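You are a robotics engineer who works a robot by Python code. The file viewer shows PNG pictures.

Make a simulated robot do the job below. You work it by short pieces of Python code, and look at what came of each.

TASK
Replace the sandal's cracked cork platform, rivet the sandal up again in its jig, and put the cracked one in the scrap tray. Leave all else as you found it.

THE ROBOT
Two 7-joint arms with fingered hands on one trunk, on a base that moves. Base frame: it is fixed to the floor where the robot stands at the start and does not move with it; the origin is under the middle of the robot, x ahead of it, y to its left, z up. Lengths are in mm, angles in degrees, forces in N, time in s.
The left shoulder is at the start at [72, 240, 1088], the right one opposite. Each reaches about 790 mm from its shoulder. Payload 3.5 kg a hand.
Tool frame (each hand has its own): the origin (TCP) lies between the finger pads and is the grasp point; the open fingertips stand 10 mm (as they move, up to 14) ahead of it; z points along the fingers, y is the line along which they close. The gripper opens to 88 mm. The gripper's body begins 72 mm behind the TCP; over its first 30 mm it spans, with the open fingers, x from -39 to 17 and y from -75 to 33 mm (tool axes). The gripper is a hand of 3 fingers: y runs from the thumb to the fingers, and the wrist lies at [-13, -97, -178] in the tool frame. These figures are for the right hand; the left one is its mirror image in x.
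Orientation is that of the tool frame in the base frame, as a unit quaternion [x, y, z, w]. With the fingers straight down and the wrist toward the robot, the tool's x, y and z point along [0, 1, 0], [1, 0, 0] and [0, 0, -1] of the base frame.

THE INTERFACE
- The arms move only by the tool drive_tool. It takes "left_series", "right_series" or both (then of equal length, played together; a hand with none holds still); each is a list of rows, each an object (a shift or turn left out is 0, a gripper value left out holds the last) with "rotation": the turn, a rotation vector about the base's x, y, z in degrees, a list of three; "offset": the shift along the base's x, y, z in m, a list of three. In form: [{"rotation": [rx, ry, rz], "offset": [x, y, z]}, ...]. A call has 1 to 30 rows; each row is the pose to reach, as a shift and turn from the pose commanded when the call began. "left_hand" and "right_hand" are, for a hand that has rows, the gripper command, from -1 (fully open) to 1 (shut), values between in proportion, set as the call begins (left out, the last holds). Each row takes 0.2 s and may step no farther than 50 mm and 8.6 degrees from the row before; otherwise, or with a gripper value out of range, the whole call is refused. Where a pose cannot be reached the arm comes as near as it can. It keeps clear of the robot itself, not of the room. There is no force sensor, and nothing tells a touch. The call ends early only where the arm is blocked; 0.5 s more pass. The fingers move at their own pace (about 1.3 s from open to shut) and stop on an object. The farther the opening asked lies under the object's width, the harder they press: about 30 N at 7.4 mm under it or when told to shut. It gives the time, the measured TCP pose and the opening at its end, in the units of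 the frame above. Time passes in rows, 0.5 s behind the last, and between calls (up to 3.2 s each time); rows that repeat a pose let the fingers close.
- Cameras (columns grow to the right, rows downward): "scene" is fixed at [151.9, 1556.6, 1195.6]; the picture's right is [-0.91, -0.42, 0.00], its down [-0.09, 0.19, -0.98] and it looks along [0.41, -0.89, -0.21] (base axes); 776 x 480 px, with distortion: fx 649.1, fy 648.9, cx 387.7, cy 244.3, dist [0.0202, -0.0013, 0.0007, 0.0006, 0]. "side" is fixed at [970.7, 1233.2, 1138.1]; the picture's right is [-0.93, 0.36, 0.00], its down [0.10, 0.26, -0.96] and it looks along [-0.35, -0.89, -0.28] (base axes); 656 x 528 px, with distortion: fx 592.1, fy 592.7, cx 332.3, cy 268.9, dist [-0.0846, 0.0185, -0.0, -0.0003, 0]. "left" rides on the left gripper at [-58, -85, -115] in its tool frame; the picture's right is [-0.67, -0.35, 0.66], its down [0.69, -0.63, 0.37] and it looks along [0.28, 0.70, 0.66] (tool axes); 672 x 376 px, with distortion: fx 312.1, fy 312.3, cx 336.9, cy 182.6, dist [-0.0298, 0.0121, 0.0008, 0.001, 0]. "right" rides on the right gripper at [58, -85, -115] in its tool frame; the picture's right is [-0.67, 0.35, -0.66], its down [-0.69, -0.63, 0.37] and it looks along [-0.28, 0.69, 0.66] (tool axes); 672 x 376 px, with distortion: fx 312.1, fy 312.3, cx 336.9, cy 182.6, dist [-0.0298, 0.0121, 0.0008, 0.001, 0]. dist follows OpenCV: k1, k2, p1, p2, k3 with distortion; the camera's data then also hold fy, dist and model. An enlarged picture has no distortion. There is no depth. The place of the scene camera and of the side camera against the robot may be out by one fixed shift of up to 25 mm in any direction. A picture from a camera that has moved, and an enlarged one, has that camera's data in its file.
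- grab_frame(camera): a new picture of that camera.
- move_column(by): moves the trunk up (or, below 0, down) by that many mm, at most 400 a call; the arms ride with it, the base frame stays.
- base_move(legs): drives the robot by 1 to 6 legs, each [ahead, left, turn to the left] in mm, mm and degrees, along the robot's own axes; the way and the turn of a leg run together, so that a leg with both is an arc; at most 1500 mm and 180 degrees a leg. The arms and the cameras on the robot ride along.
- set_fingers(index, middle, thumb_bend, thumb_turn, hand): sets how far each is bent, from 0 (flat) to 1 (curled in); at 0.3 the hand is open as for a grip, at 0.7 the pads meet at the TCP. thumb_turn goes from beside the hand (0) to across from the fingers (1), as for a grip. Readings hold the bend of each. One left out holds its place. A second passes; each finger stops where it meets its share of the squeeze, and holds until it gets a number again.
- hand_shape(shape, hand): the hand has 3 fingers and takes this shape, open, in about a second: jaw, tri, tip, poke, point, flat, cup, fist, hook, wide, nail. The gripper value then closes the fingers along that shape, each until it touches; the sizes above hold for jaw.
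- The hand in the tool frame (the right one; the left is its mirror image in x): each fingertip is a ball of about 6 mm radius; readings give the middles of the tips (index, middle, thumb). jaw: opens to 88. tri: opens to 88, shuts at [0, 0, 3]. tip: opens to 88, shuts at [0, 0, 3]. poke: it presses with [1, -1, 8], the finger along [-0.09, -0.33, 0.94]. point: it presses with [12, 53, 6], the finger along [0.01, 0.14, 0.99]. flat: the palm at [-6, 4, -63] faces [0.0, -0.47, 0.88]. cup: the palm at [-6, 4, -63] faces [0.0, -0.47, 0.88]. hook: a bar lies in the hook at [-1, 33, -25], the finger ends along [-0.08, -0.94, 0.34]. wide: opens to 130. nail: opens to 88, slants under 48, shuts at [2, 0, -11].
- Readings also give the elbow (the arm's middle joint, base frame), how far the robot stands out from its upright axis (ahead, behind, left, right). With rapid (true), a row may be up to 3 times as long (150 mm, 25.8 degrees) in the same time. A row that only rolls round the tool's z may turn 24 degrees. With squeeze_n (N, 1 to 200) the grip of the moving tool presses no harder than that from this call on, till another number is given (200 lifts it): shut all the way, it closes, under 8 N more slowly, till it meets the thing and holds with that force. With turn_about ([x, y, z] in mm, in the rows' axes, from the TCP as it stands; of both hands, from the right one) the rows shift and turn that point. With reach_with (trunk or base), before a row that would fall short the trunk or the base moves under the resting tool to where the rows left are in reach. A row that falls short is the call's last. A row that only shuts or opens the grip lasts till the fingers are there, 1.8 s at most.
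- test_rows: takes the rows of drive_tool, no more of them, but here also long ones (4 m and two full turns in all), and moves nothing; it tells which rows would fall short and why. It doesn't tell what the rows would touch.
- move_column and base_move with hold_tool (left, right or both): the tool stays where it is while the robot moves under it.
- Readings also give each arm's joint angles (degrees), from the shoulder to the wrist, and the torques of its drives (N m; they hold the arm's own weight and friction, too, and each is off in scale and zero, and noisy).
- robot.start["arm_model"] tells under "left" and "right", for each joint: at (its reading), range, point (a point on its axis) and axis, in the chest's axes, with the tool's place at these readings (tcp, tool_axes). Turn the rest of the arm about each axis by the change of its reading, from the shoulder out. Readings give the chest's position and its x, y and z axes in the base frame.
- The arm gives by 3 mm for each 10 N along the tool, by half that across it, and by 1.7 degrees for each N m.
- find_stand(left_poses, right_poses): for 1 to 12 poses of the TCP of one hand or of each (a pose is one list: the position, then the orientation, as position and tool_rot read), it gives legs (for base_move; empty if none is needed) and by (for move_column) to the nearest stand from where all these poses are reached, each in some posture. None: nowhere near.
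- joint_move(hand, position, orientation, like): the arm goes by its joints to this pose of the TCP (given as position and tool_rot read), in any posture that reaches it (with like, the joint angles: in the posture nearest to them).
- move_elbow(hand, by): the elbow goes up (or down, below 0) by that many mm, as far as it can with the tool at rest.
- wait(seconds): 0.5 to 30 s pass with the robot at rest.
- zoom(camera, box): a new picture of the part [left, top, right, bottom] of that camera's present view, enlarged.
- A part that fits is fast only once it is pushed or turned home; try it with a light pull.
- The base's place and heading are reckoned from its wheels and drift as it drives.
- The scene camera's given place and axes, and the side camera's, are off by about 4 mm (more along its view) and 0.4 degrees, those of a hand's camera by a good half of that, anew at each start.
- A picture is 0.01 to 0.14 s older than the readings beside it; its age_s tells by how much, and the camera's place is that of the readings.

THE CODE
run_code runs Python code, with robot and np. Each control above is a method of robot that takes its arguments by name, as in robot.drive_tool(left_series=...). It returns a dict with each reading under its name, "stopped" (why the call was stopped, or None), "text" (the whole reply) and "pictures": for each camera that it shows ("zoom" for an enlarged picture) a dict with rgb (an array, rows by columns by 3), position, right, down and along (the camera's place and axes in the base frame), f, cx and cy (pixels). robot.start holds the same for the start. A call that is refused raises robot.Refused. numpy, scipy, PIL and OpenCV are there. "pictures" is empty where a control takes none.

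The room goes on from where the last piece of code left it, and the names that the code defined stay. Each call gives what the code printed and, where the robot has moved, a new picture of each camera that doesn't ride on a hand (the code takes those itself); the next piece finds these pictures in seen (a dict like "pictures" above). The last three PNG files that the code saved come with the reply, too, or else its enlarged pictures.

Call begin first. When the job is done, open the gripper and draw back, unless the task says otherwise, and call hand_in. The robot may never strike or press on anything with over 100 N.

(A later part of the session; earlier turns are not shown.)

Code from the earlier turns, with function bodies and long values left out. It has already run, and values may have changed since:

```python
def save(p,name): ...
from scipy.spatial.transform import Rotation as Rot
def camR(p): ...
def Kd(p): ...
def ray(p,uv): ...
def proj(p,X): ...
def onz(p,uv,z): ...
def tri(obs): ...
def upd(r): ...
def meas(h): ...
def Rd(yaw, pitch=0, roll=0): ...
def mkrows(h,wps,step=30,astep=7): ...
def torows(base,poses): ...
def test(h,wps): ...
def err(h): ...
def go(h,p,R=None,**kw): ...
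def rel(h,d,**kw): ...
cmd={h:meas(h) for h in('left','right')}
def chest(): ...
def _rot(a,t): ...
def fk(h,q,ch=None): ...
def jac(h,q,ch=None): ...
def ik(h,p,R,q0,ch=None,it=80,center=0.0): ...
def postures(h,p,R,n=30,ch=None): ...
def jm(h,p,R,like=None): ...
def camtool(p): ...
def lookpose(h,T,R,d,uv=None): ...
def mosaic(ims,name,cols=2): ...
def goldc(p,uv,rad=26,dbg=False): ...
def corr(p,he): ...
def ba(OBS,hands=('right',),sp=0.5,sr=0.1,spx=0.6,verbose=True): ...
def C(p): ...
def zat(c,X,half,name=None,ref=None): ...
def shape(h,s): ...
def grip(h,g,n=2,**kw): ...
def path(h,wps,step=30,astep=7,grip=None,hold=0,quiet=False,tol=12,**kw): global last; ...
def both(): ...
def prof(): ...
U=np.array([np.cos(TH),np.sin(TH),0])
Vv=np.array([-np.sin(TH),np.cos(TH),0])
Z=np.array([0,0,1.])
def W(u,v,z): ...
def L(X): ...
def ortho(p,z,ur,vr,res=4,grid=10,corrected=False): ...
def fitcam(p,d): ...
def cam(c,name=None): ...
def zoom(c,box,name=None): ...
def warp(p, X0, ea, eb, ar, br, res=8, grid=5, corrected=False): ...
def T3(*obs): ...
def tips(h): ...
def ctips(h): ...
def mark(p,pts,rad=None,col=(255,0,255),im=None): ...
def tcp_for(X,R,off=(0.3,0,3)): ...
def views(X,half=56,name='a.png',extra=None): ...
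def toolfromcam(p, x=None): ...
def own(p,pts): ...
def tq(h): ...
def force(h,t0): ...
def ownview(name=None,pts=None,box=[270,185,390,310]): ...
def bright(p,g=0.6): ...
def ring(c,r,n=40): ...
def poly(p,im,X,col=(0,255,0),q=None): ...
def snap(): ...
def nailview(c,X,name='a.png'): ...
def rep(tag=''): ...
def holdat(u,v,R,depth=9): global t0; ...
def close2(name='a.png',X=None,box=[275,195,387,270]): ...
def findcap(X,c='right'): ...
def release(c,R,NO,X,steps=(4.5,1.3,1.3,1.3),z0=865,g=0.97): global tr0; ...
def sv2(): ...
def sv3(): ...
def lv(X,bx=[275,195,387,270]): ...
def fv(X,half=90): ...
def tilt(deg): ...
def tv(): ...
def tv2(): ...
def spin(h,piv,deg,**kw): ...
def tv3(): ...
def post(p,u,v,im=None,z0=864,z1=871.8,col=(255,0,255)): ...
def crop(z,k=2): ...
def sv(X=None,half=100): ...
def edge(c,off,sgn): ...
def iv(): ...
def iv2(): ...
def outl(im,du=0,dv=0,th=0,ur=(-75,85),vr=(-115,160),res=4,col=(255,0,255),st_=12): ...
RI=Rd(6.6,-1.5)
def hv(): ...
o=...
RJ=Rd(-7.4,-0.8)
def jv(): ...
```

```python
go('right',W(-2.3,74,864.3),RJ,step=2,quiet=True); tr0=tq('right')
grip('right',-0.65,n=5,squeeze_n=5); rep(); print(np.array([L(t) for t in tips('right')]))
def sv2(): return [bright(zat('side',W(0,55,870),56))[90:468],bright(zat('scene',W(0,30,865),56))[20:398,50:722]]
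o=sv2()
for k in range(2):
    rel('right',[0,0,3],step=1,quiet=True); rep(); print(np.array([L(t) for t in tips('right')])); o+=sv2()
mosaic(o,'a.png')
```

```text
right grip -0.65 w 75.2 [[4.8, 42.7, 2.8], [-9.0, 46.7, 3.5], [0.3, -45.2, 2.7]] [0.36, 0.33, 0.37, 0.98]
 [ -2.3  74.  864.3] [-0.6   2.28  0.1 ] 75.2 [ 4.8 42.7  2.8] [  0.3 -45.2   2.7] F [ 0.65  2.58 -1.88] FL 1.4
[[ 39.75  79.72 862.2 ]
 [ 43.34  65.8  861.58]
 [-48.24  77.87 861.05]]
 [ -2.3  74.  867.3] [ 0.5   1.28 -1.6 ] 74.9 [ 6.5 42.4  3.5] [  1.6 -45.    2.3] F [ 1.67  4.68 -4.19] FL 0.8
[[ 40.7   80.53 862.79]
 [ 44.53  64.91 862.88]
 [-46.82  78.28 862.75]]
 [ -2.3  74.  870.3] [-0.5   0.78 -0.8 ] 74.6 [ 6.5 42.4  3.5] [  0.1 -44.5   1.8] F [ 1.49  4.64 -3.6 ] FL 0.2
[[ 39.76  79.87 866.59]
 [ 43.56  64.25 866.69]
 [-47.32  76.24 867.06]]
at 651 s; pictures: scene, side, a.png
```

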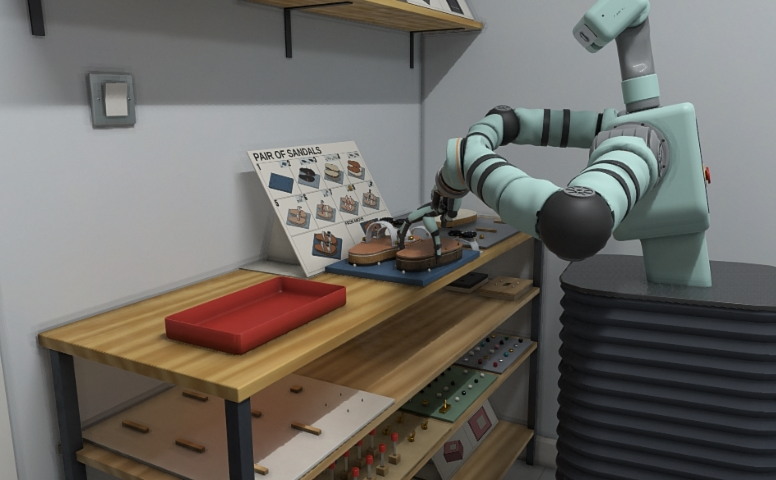

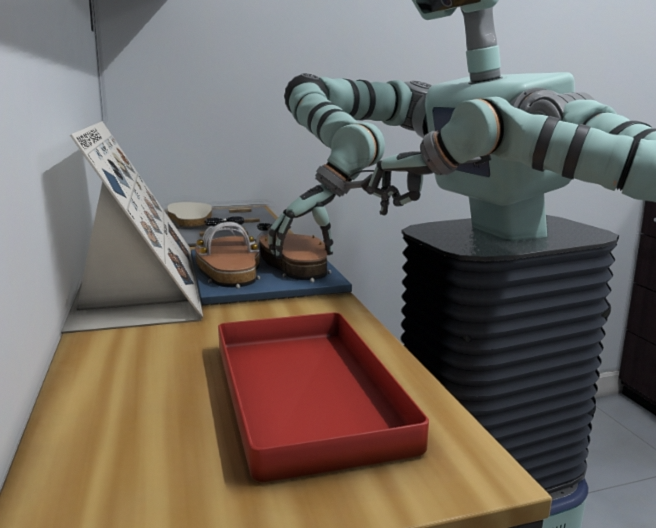

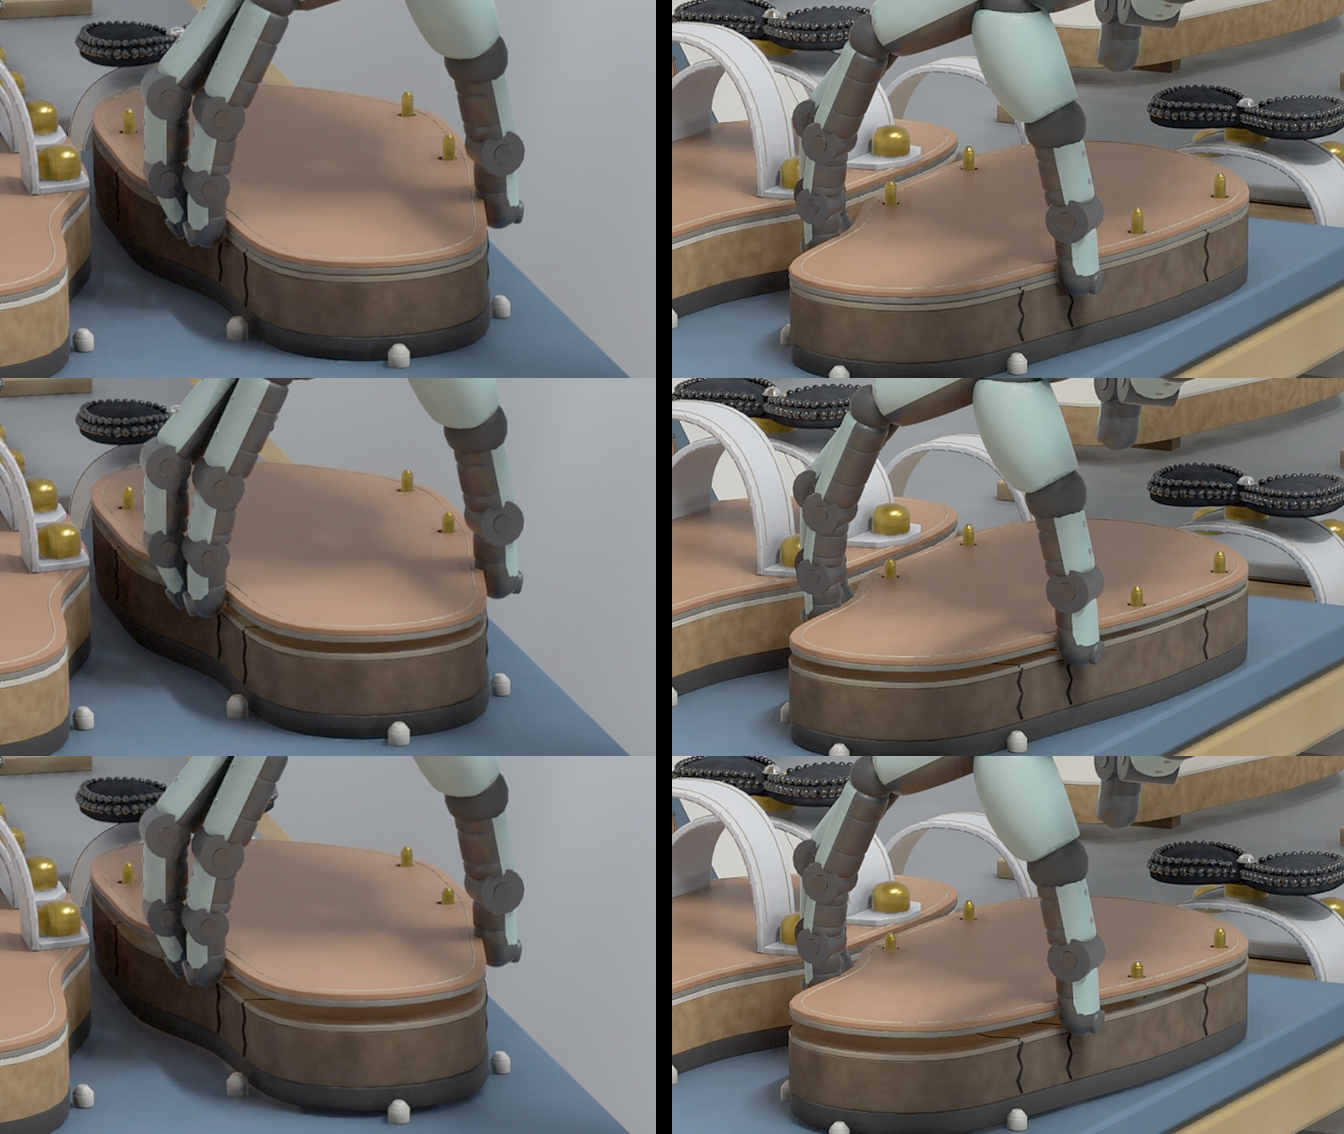

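```python
o=[]
for k in range(2):
    rel('right',1.3*Vv,step=1,quiet=True); rep(); print(np.array([L(t) for t in tips('right')])); o+=sv2()
o+=[bright(zat('left',W(-46,0,868),56)),bright(zat('right',W(46,35,868),56))]
mosaic(o,'a.png')
```

```text
[ -2.3  75.3 870.3] [ 1.38 -0.91 -1.3 ] 74.5 [ 4.9 43.2  3.2] [  0.1 -44.5   1.8] F [ 1.09  2.07 -2.92] FL 0.4
[[ 42.53  78.04 866.41]
 [ 45.59  64.04 866.19]
 [-45.29  76.03 866.56]]
 [ -2.3  76.6 870.3] [-0.54  1.09  0.  ] 76.7 [ 4.9 43.2  3.2] [ -0.6 -44.5   1.5] F [ 1.28  2.21 -2.6 ] FL 1.2
[[ 40.43  81.16 867.71]
 [ 42.62  67.88 866.67]
 [-47.42  78.44 868.17]]
at 652 s; pictures: scene, side, a.png
```

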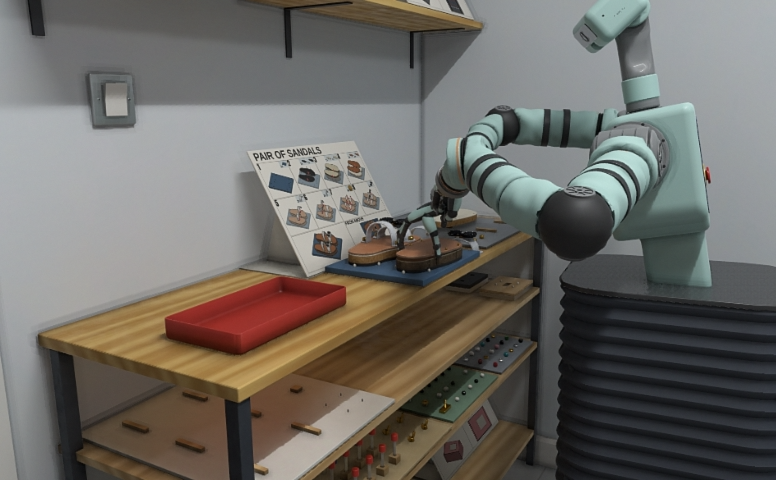

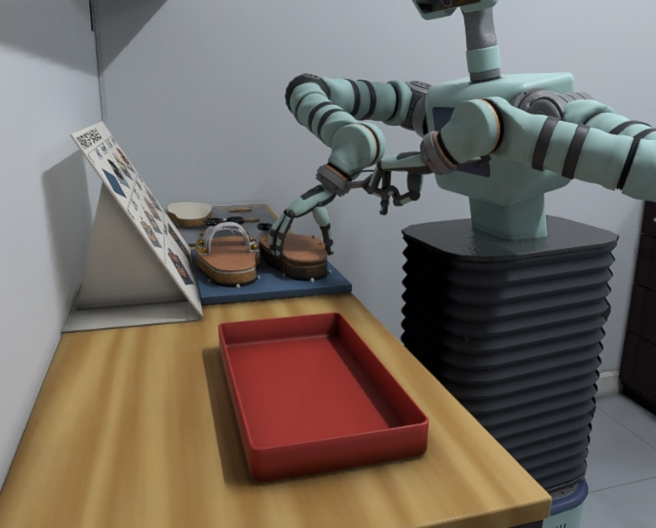

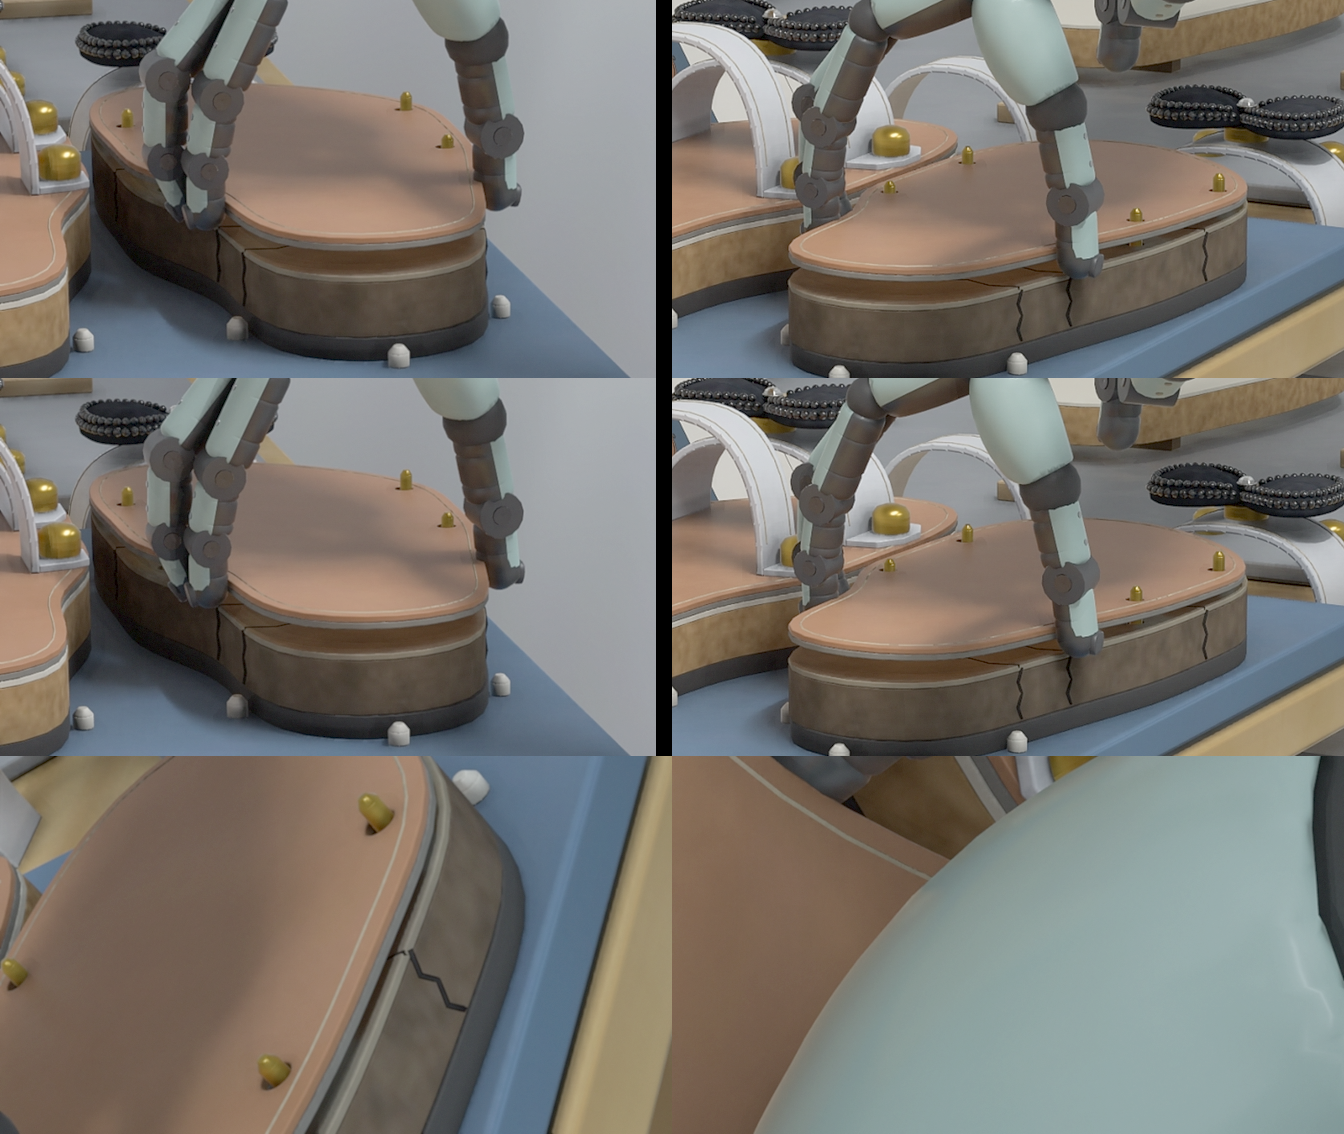

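```python
def rollby(h,deg,off=(0,0,3),axis='y',d=(0,0,0),**kw):
    p,R=cmd[h]; piv=p+R@np.array(off); R2=R@Rot.from_euler(axis,deg,degrees=True).as_matrix()
    return go(h,piv-R2@np.array(off)+np.array(d,float),R2,**kw)
grip('right',-0.6,n=3,squeeze_n=10); rep(); o=sv2()
rollby('right',-4,astep=1,step=1,quiet=True); rep(); print(np.array([L(t) for t in tips('right')])); o+=sv2()
mosaic(o,'a.png')
```

```text
right grip -0.6 w 75.6 [[4.9, 43.2, 3.2], [-9.6, 46.1, 3.4], [-0.5, -44.1, 1.5]] [0.36, 0.33, 0.39, 0.98]
 [ -2.3  76.6 870.3] [-0.44  1.29  0.  ] 75.6 [ 4.9 43.2  3.2] [ -0.5 -44.1   1.5] F [ 1.3   2.6  -2.27] FL -0.4
 [ -2.29  76.81 870.29] [-0.57  0.79 -0.39] 75.7 [ 4.1 42.9  2.8] [ -0.5 -44.1   1.5] F [ 1.52  3.13 -3.26] FL 1.1
[[ 40.12  79.84 867.38]
 [ 42.8   66.03 867.78]
 [-47.01  78.56 867.86]]
at 654 s; pictures: scene, side, a.png
```

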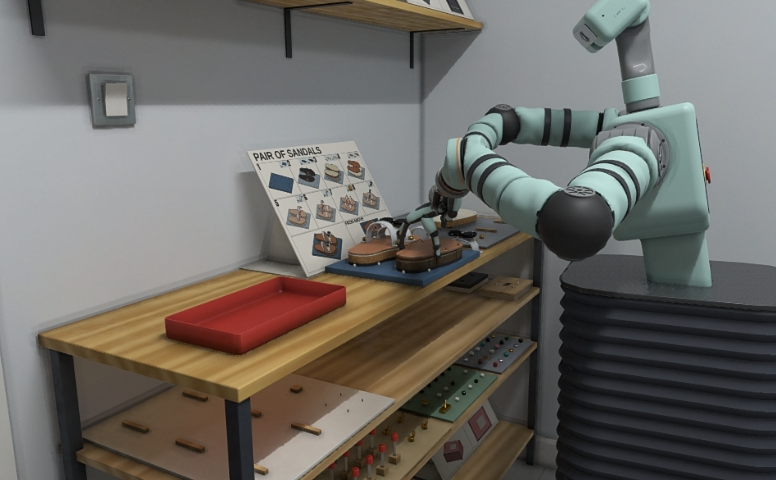

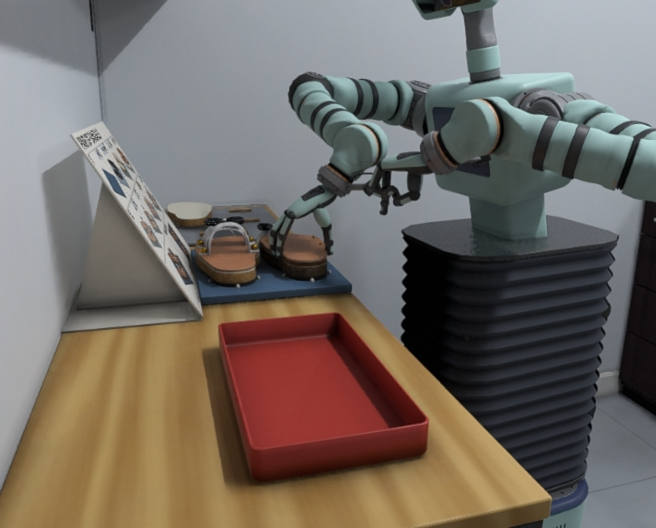

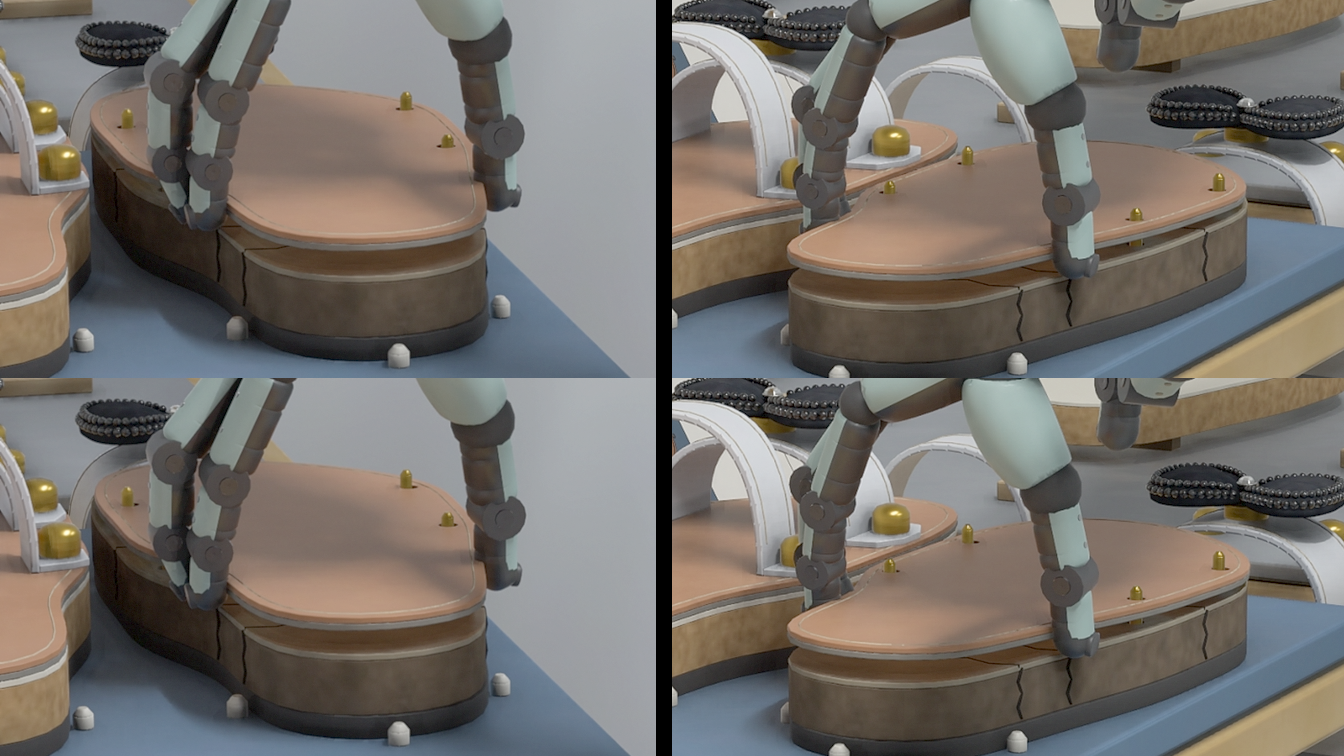

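```python
grip('right',-0.55,n=3,squeeze_n=16); rep(); o=sv2()
rollby('right',-6,astep=1.5,step=1,quiet=True); rep(); print(np.array([L(t) for t in tips('right')])); o+=sv2()
mosaic(o,'a.png')
```

```text
right grip -0.55 w 75.2 [[5.1, 42.7, 2.6], [-9.0, 45.0, 3.5], [-0.5, -44.1, 1.5]] [0.37, 0.34, 0.39, 0.98]
 [ -2.29  76.81 870.29] [-0.47  0.79 -0.39] 75.2 [ 5.1 42.7  2.6] [ -0.5 -44.1   1.5] F [ 0.79  2.27 -2.19] FL 0.8
 [ -2.28  77.12 870.25] [ 0.49  0.78 -0.15] 75.2 [ 5.1 42.7  2.6] [ -0.5 -44.1   1.5] F [ 0.45  2.12 -2.25] FL 0.6
[[ 41.01  81.14 867.37]
 [ 42.83  67.03 868.94]
 [-45.94  78.61 867.98]]
at 656 s; pictures: scene, side, a.png
```

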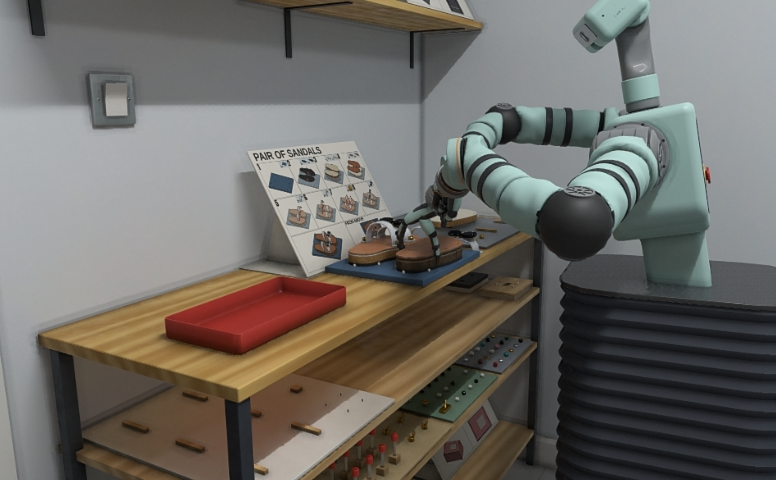

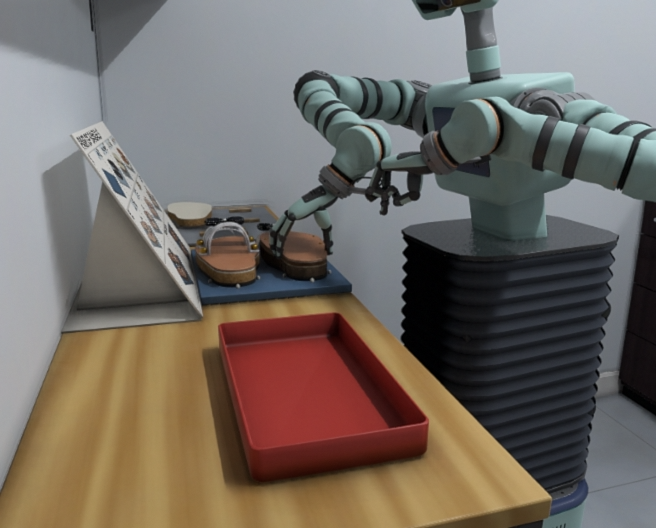

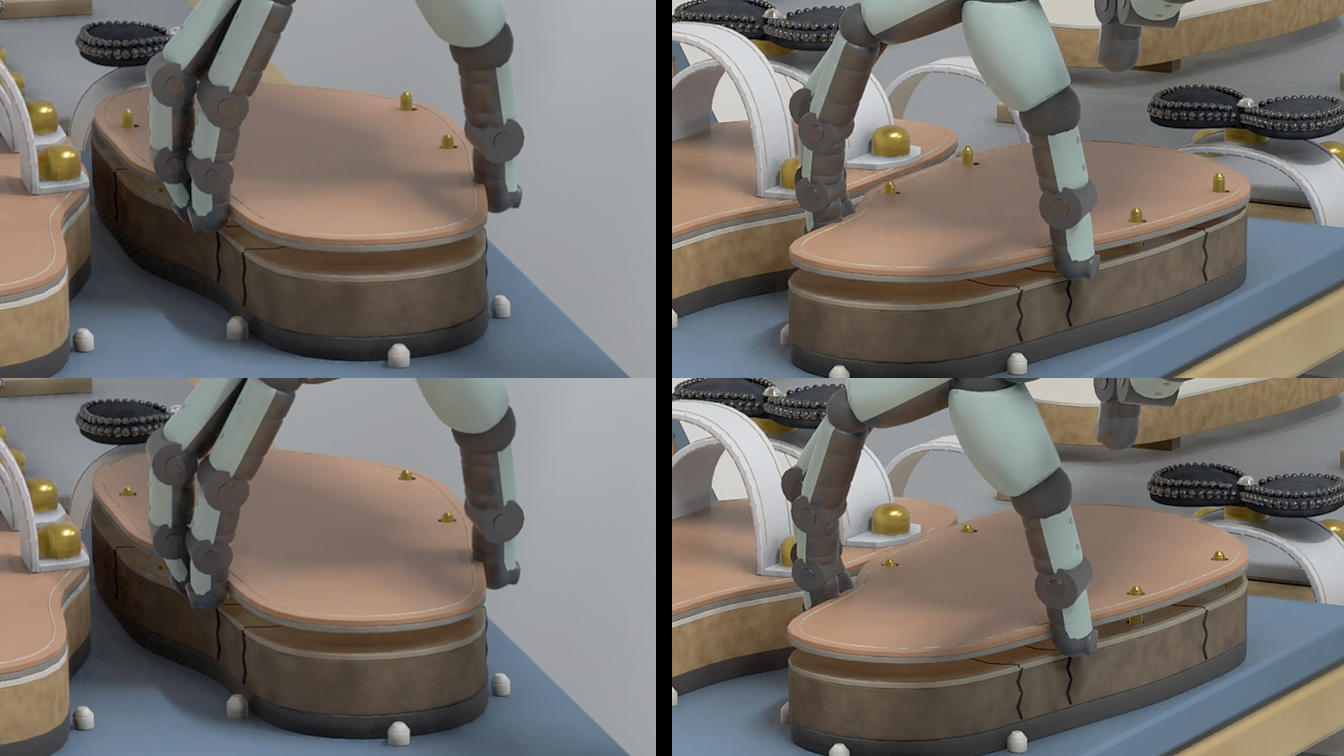

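```python
o=sv2(); upd(robot.wait(seconds=6)); rep(); o+=sv2(); mosaic(o,'a.png')
```

```text
[ -2.28  77.12 870.25] [ 0.49  0.58 -0.25] 75.1 [ 5.5 42.1  3.8] [  1.5 -44.2   2.5] F [ 0.51  0.98 -1.66] FL 0.6
at 662 s; pictures: scene, side, a.png
```

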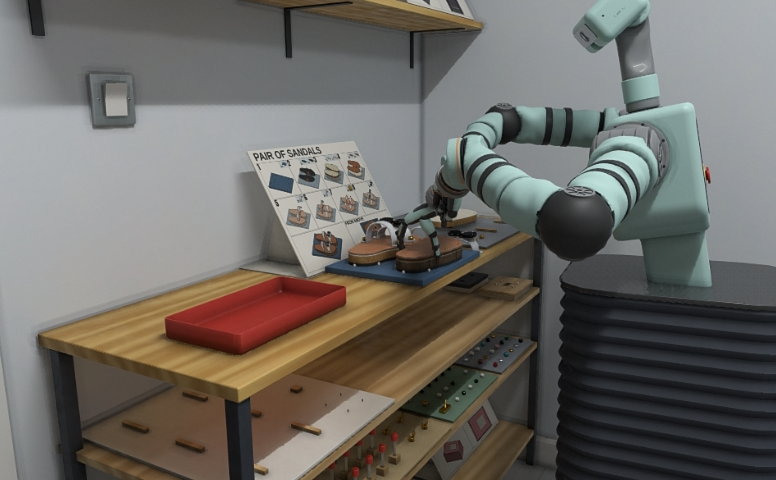

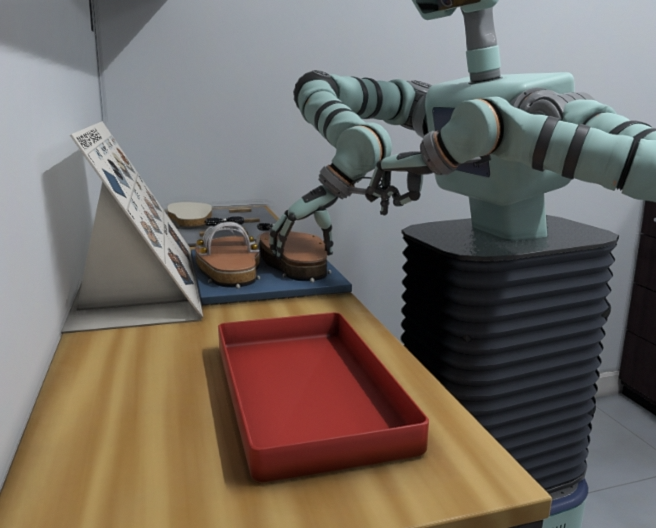

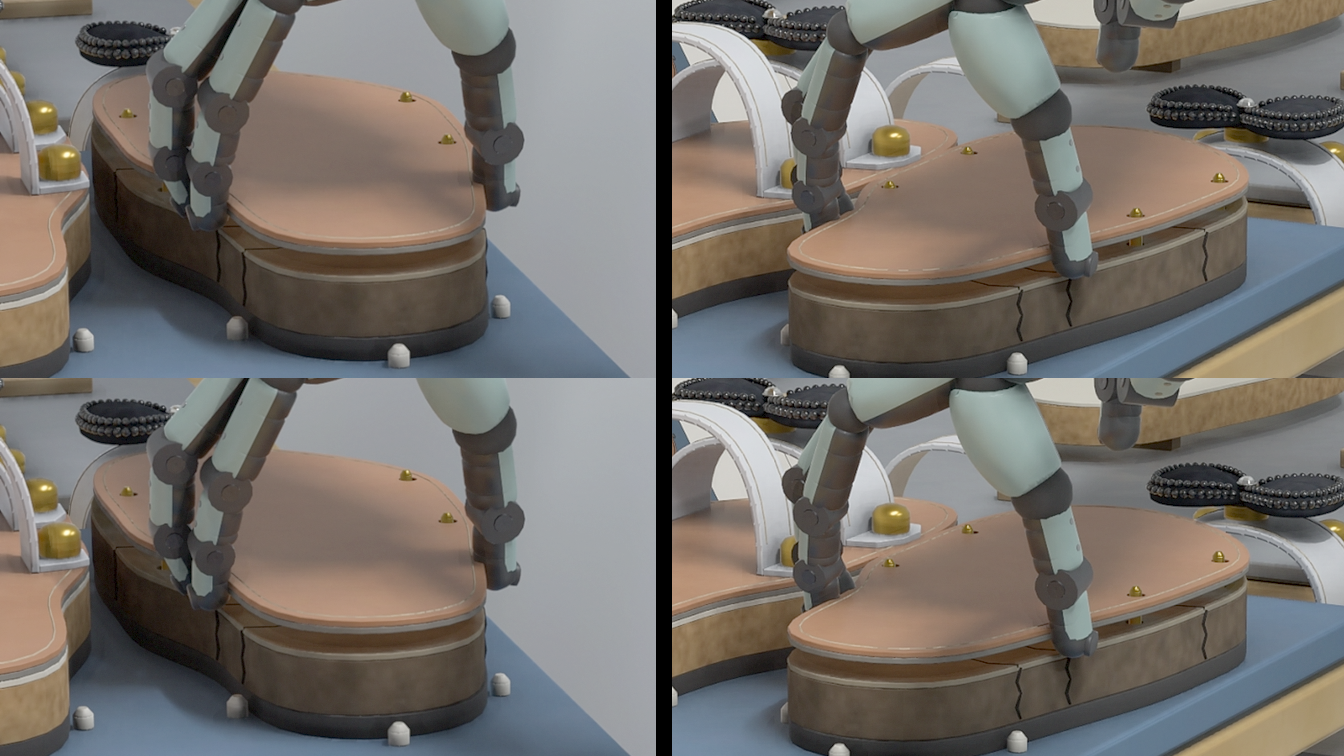

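```python
rel('right',[0,0,5],step=1,quiet=True); rep(); o=sv2()
rel('right',[0,0,7],step=1.5,quiet=True); rep(); o+=sv2()
upd(robot.wait(seconds=4)); rep(); o+=sv2(); mosaic(o,'a.png')
```

```text
[ -2.28  77.12 875.25] [-0.01  0.68  0.45] 75.1 [ 4.2 41.9  2.6] [  0.2 -43.9   2.2] F [ 0.23  1.15 -2.4 ] FL 1.4
 [ -2.28  77.12 882.25] [-0.11 -0.42 -1.45] 75.1 [ 4.2 41.9  2.6] [  0.2 -43.9   2.2] F [ 0.34 -0.79 -1.89] FL 0.4
 [ -2.28  77.12 882.25] [-0.51 -0.62 -1.15] 75.9 [ 4.2 41.9  2.6] [  0.5 -43.7   1.8] F [ 1.13  0.09 -1.88] FL 1.8
at 669 s; pictures: scene, side, a.png
```

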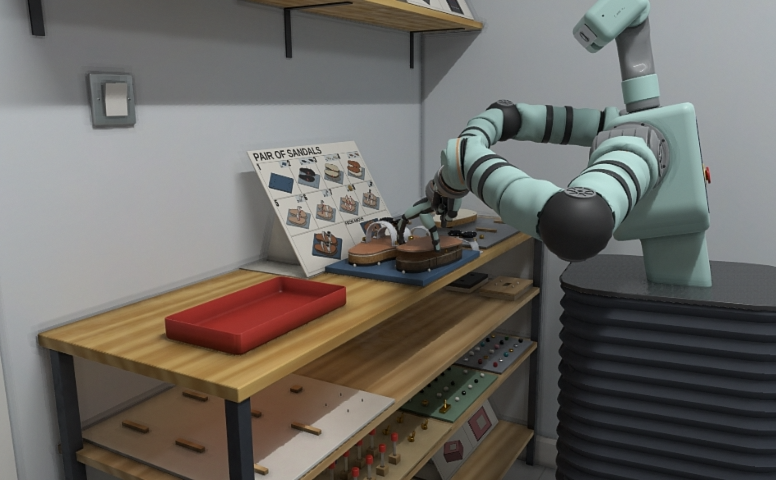

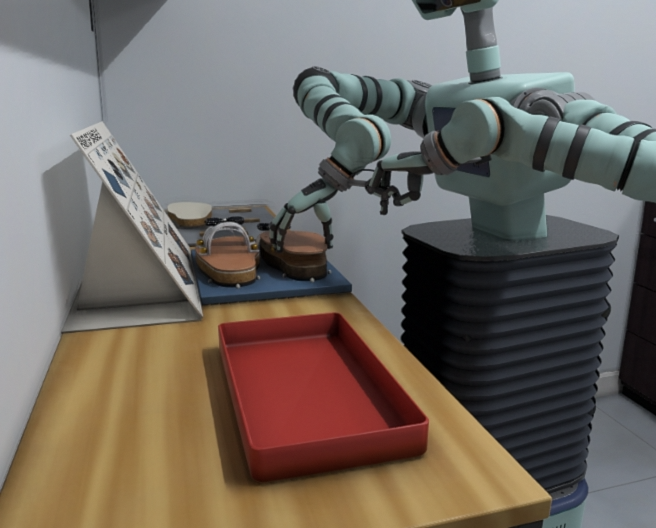

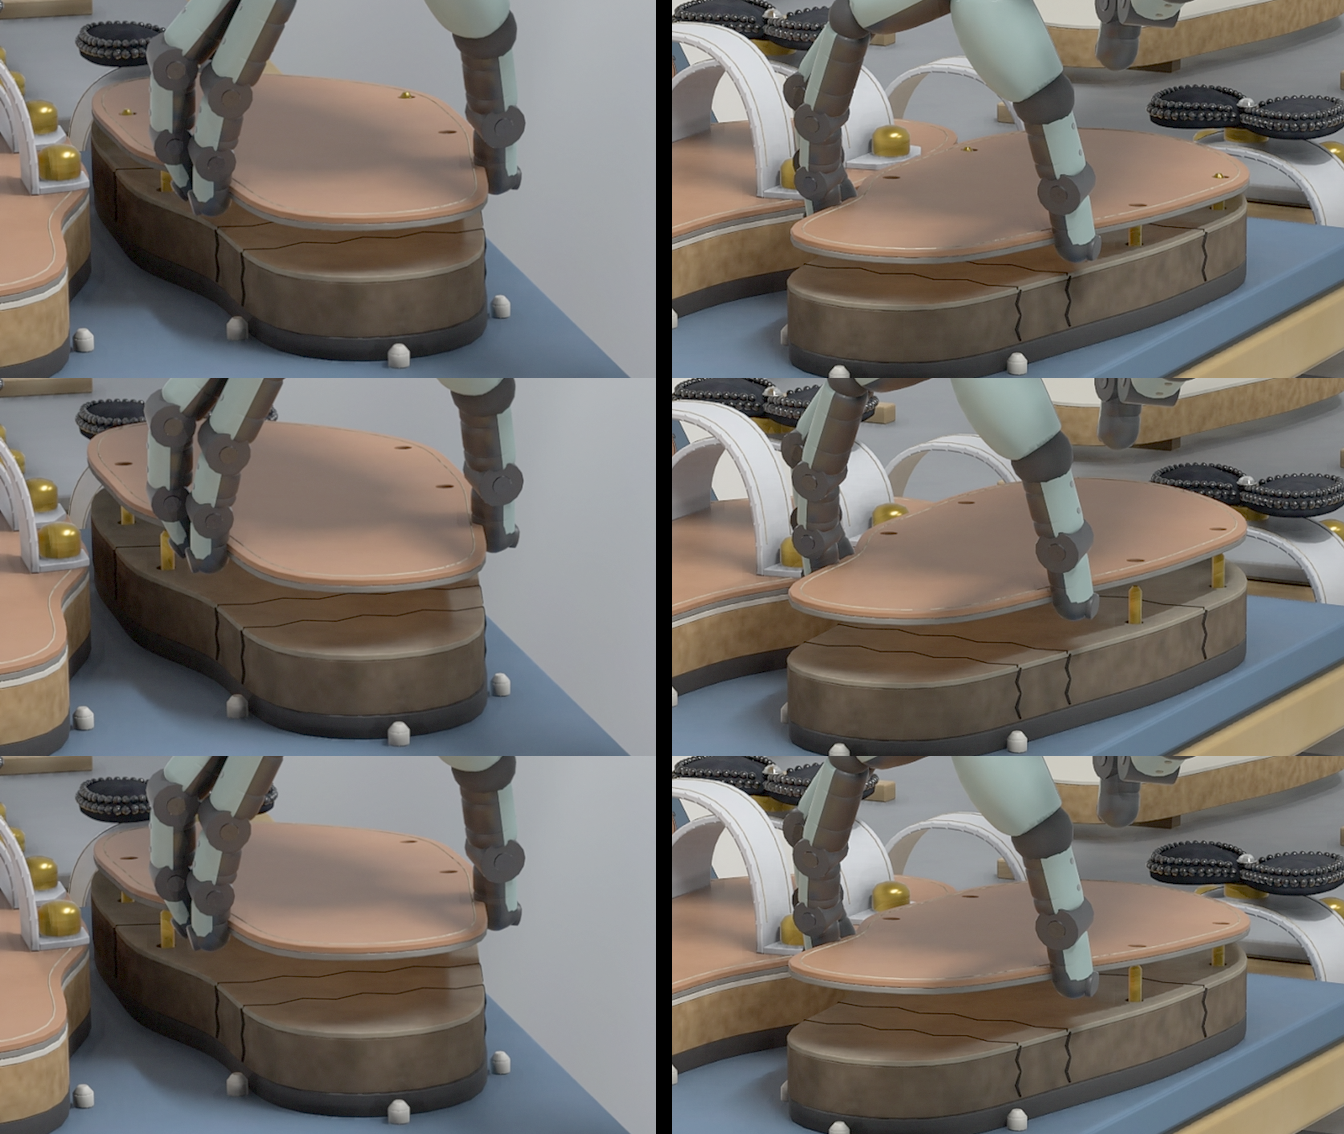

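```python
grip('right',-0.55,n=2,squeeze_n=25); rep(); o=sv2()
rollby('right',-3,astep=1,step=1,d=(0,0,2),quiet=True); rep(); o+=sv2()
upd(robot.wait(seconds=4)); rep(); o+=sv2(); mosaic(o,'a.png')
```

```text
right grip -0.55 w 76.0 [[4.2, 41.9, 2.6], [-9.0, 45.0, 3.5], [1.4, -43.2, 1.9]] [0.37, 0.35, 0.41, 0.98]
 [ -2.28  77.12 882.25] [-0.51 -0.42 -1.15] 76.0 [ 4.2 41.9  2.6] [  1.4 -43.2   1.9] F [ 1.48  0.34 -2.44] FL 1.7
 [ -2.28  77.27 884.22] [ 0.47 -0.08 -0.22] 75.9 [ 4.2 41.9  2.6] [  1.4 -43.2   1.9] F [ 0.62 -4.01 -1.79] FL 0.5
 [ -2.28  77.27 884.22] [ 0.27 -0.18  0.28] 75.9 [ 5.1 42.2  4. ] [  0.8 -42.9   1.9] F [-0.9  -1.11 -0.45] FL -0.1
at 674 s; pictures: scene, side, a.png
```

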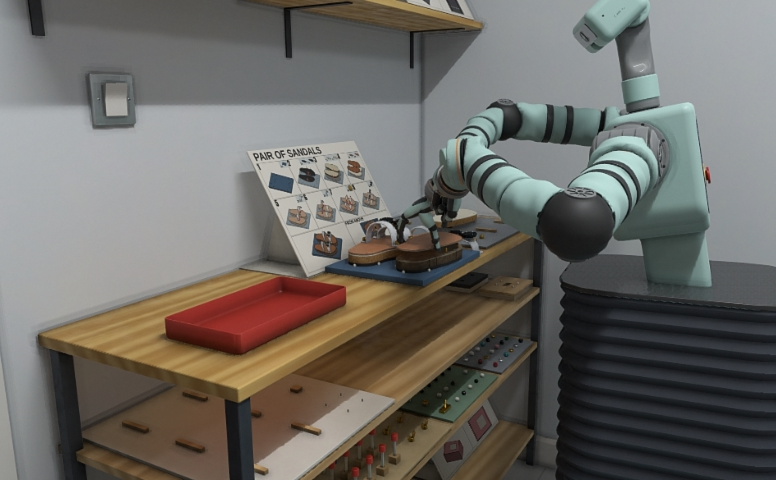

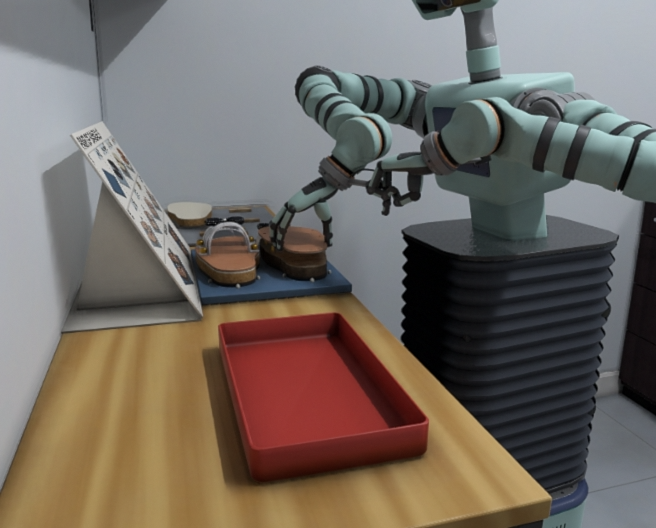

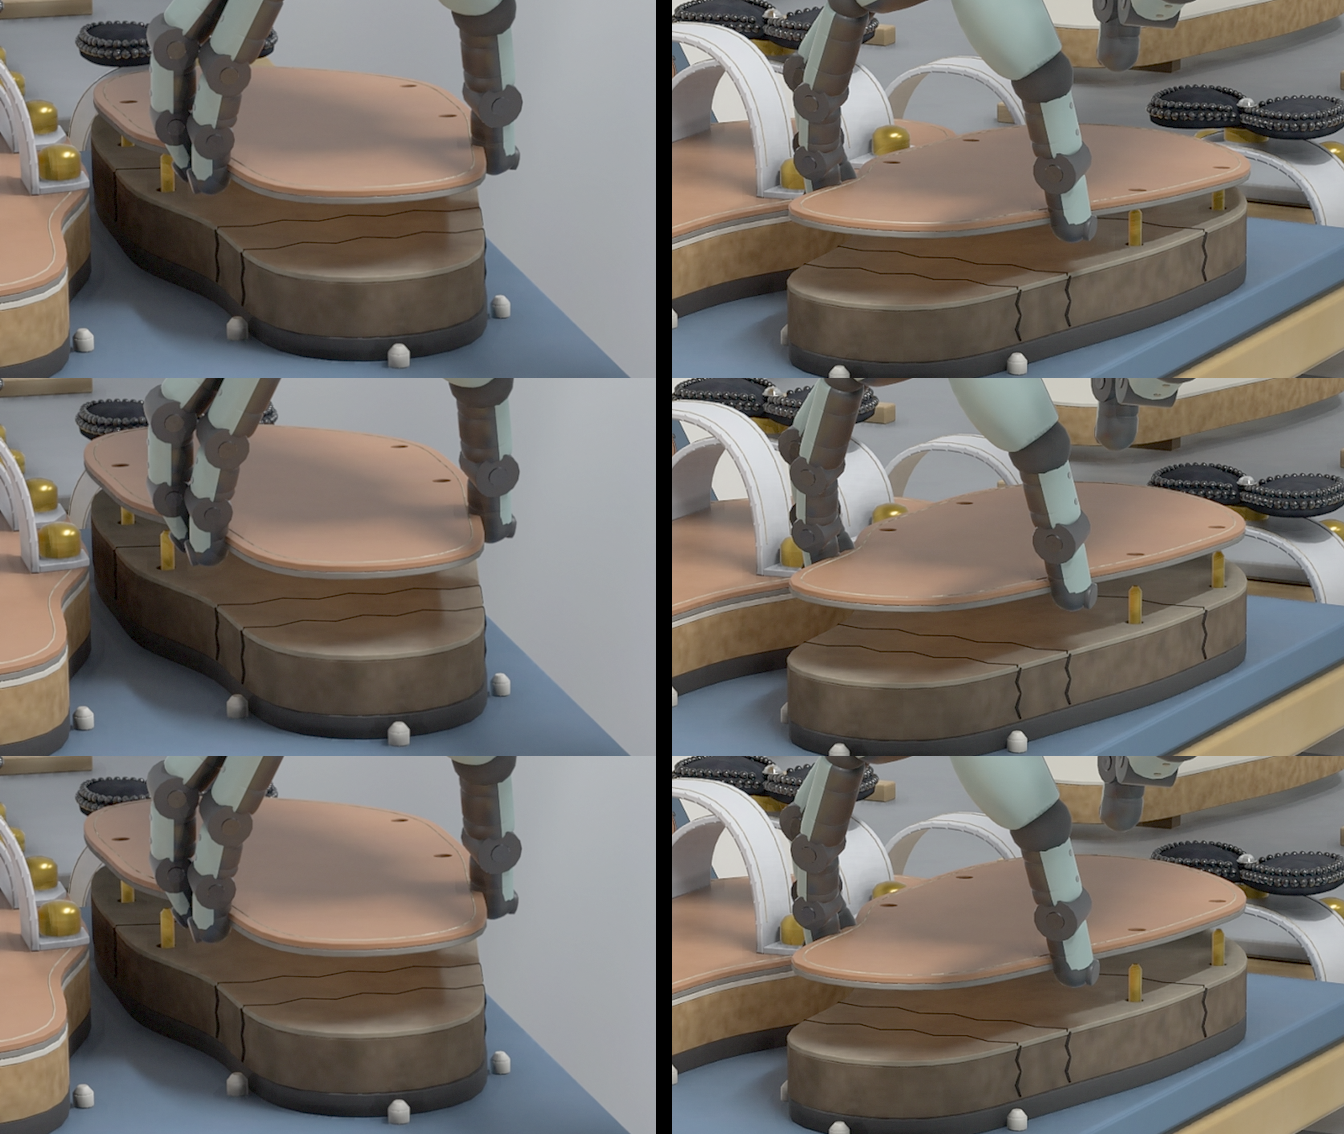

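```python
go('left',cmd['left'][0]+100*Vv+20*U,None,step=25,quiet=True)
POSE_INS=(cmd['right'][0].copy(),cmd['right'][1].copy())
go('right',W(2,70,925),None,step=7,quiet=True); rep()
o=[bright(zat('scene',W(0,0,900),90))[:400],bright(cam('right'))]
go('right',W(22,-120,932),None,step=16,quiet=True); rep()
o+=[bright(zat('scene',W(20,-180,900),90))[:400],bright(cam('right'))]
mosaic(o,'a.png')
```

```text
[  2.  70. 925.] [0.2  0.37 1.  ] 75.5 [ 4.5 42.   2.9] [  1.7 -43.4   3.6] F [-0.38  2.04 -2.18] FL -3.0
 [  22. -120.  932.] [ 0.46  1.31 -0.2 ] 75.8 [ 4.9 42.   3.7] [ -0.7 -43.1   2.4] F [-1.09 -1.52  0.78] FL -2.9
at 680 s; pictures: scene, side, a.png
```

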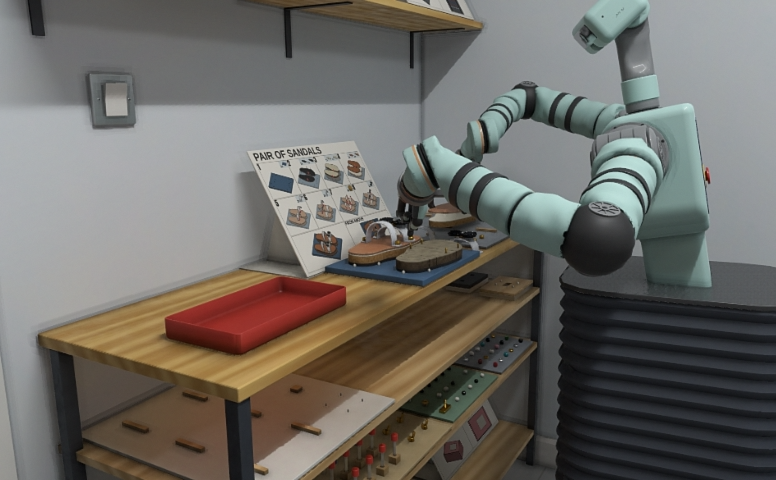

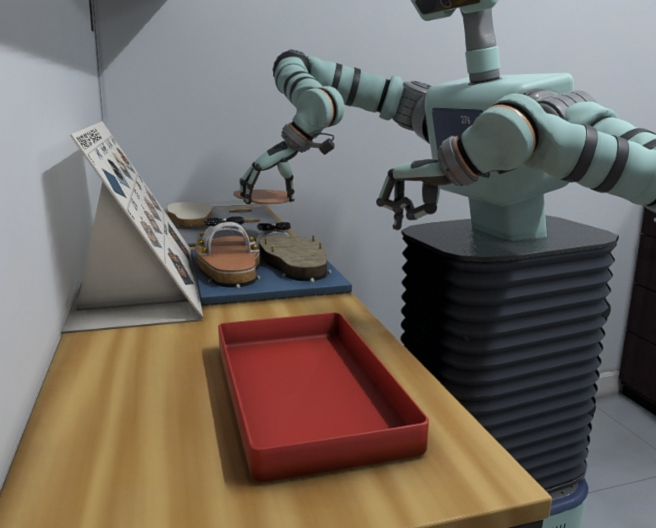

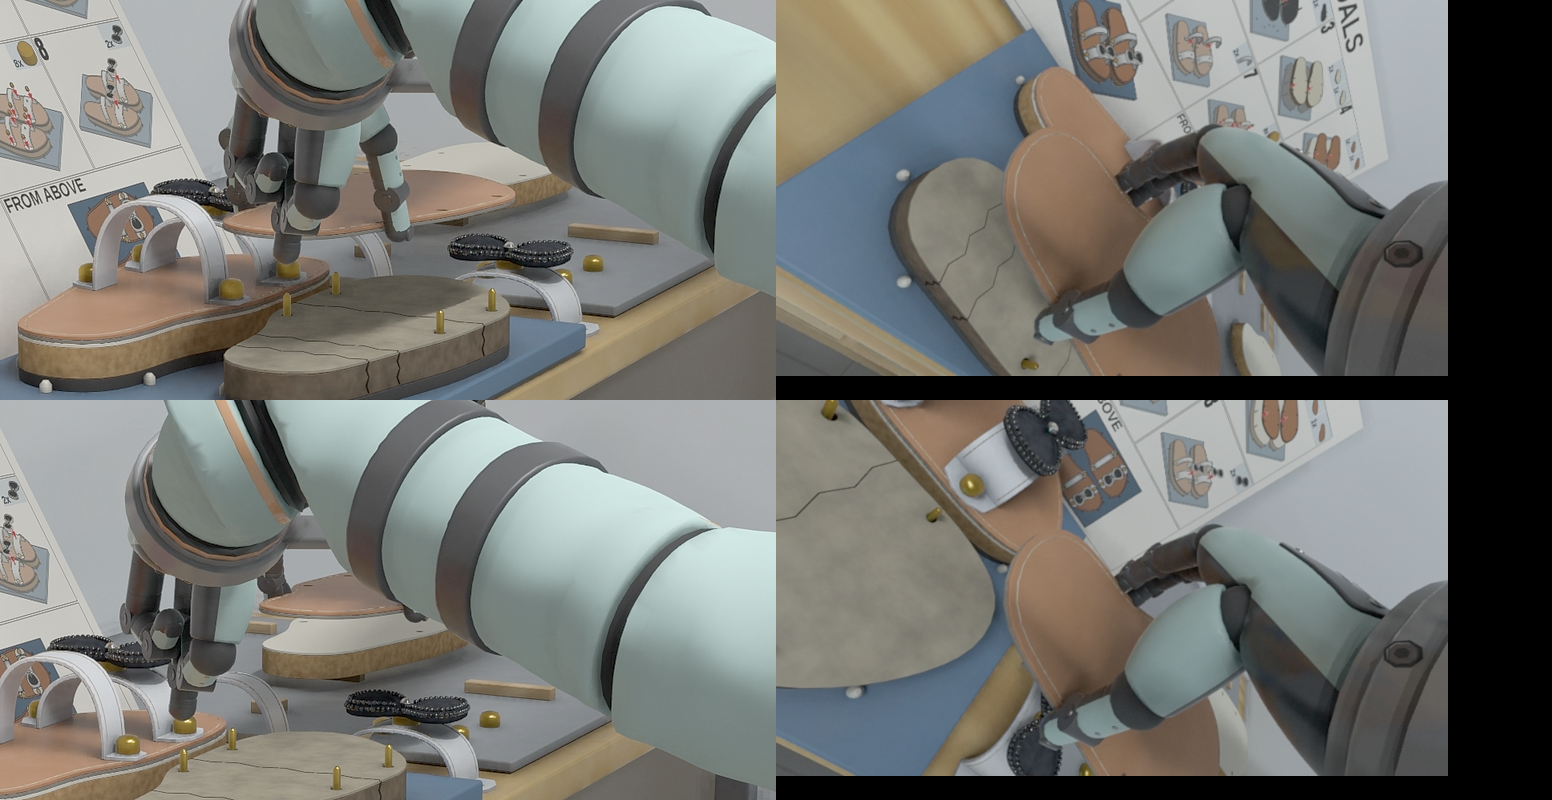

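```python
go('right',W(29,-410,925),None,step=16,quiet=True); rep()
go('right',W(29,-410,852),None,step=8,quiet=True); tr0=tq('right'); rep()
mosaic([bright(zat('side',W(30,-450,850),45))[90:468],bright(cam('right')),bright(zat('scene',W(30,-450,850),56))[20:398,50:722]],'a.png')
```

```text
[  29. -410.  925.] [-0.41 -0.02  0.  ] 74.8 [ 4.9 42.   3.7] [ -0.1 -42.1   1.6] F [-2.39  1.16  8.64] FL -4.1
 [  29. -410.  852.] [-0.61 -0.02 -0.1 ] 75.2 [ 4.9 42.   3.7] [ -1.2 -43.    2.3] F [-0. -0. -0.] FL -2.9
at 688 s; pictures: scene, side, a.png
```

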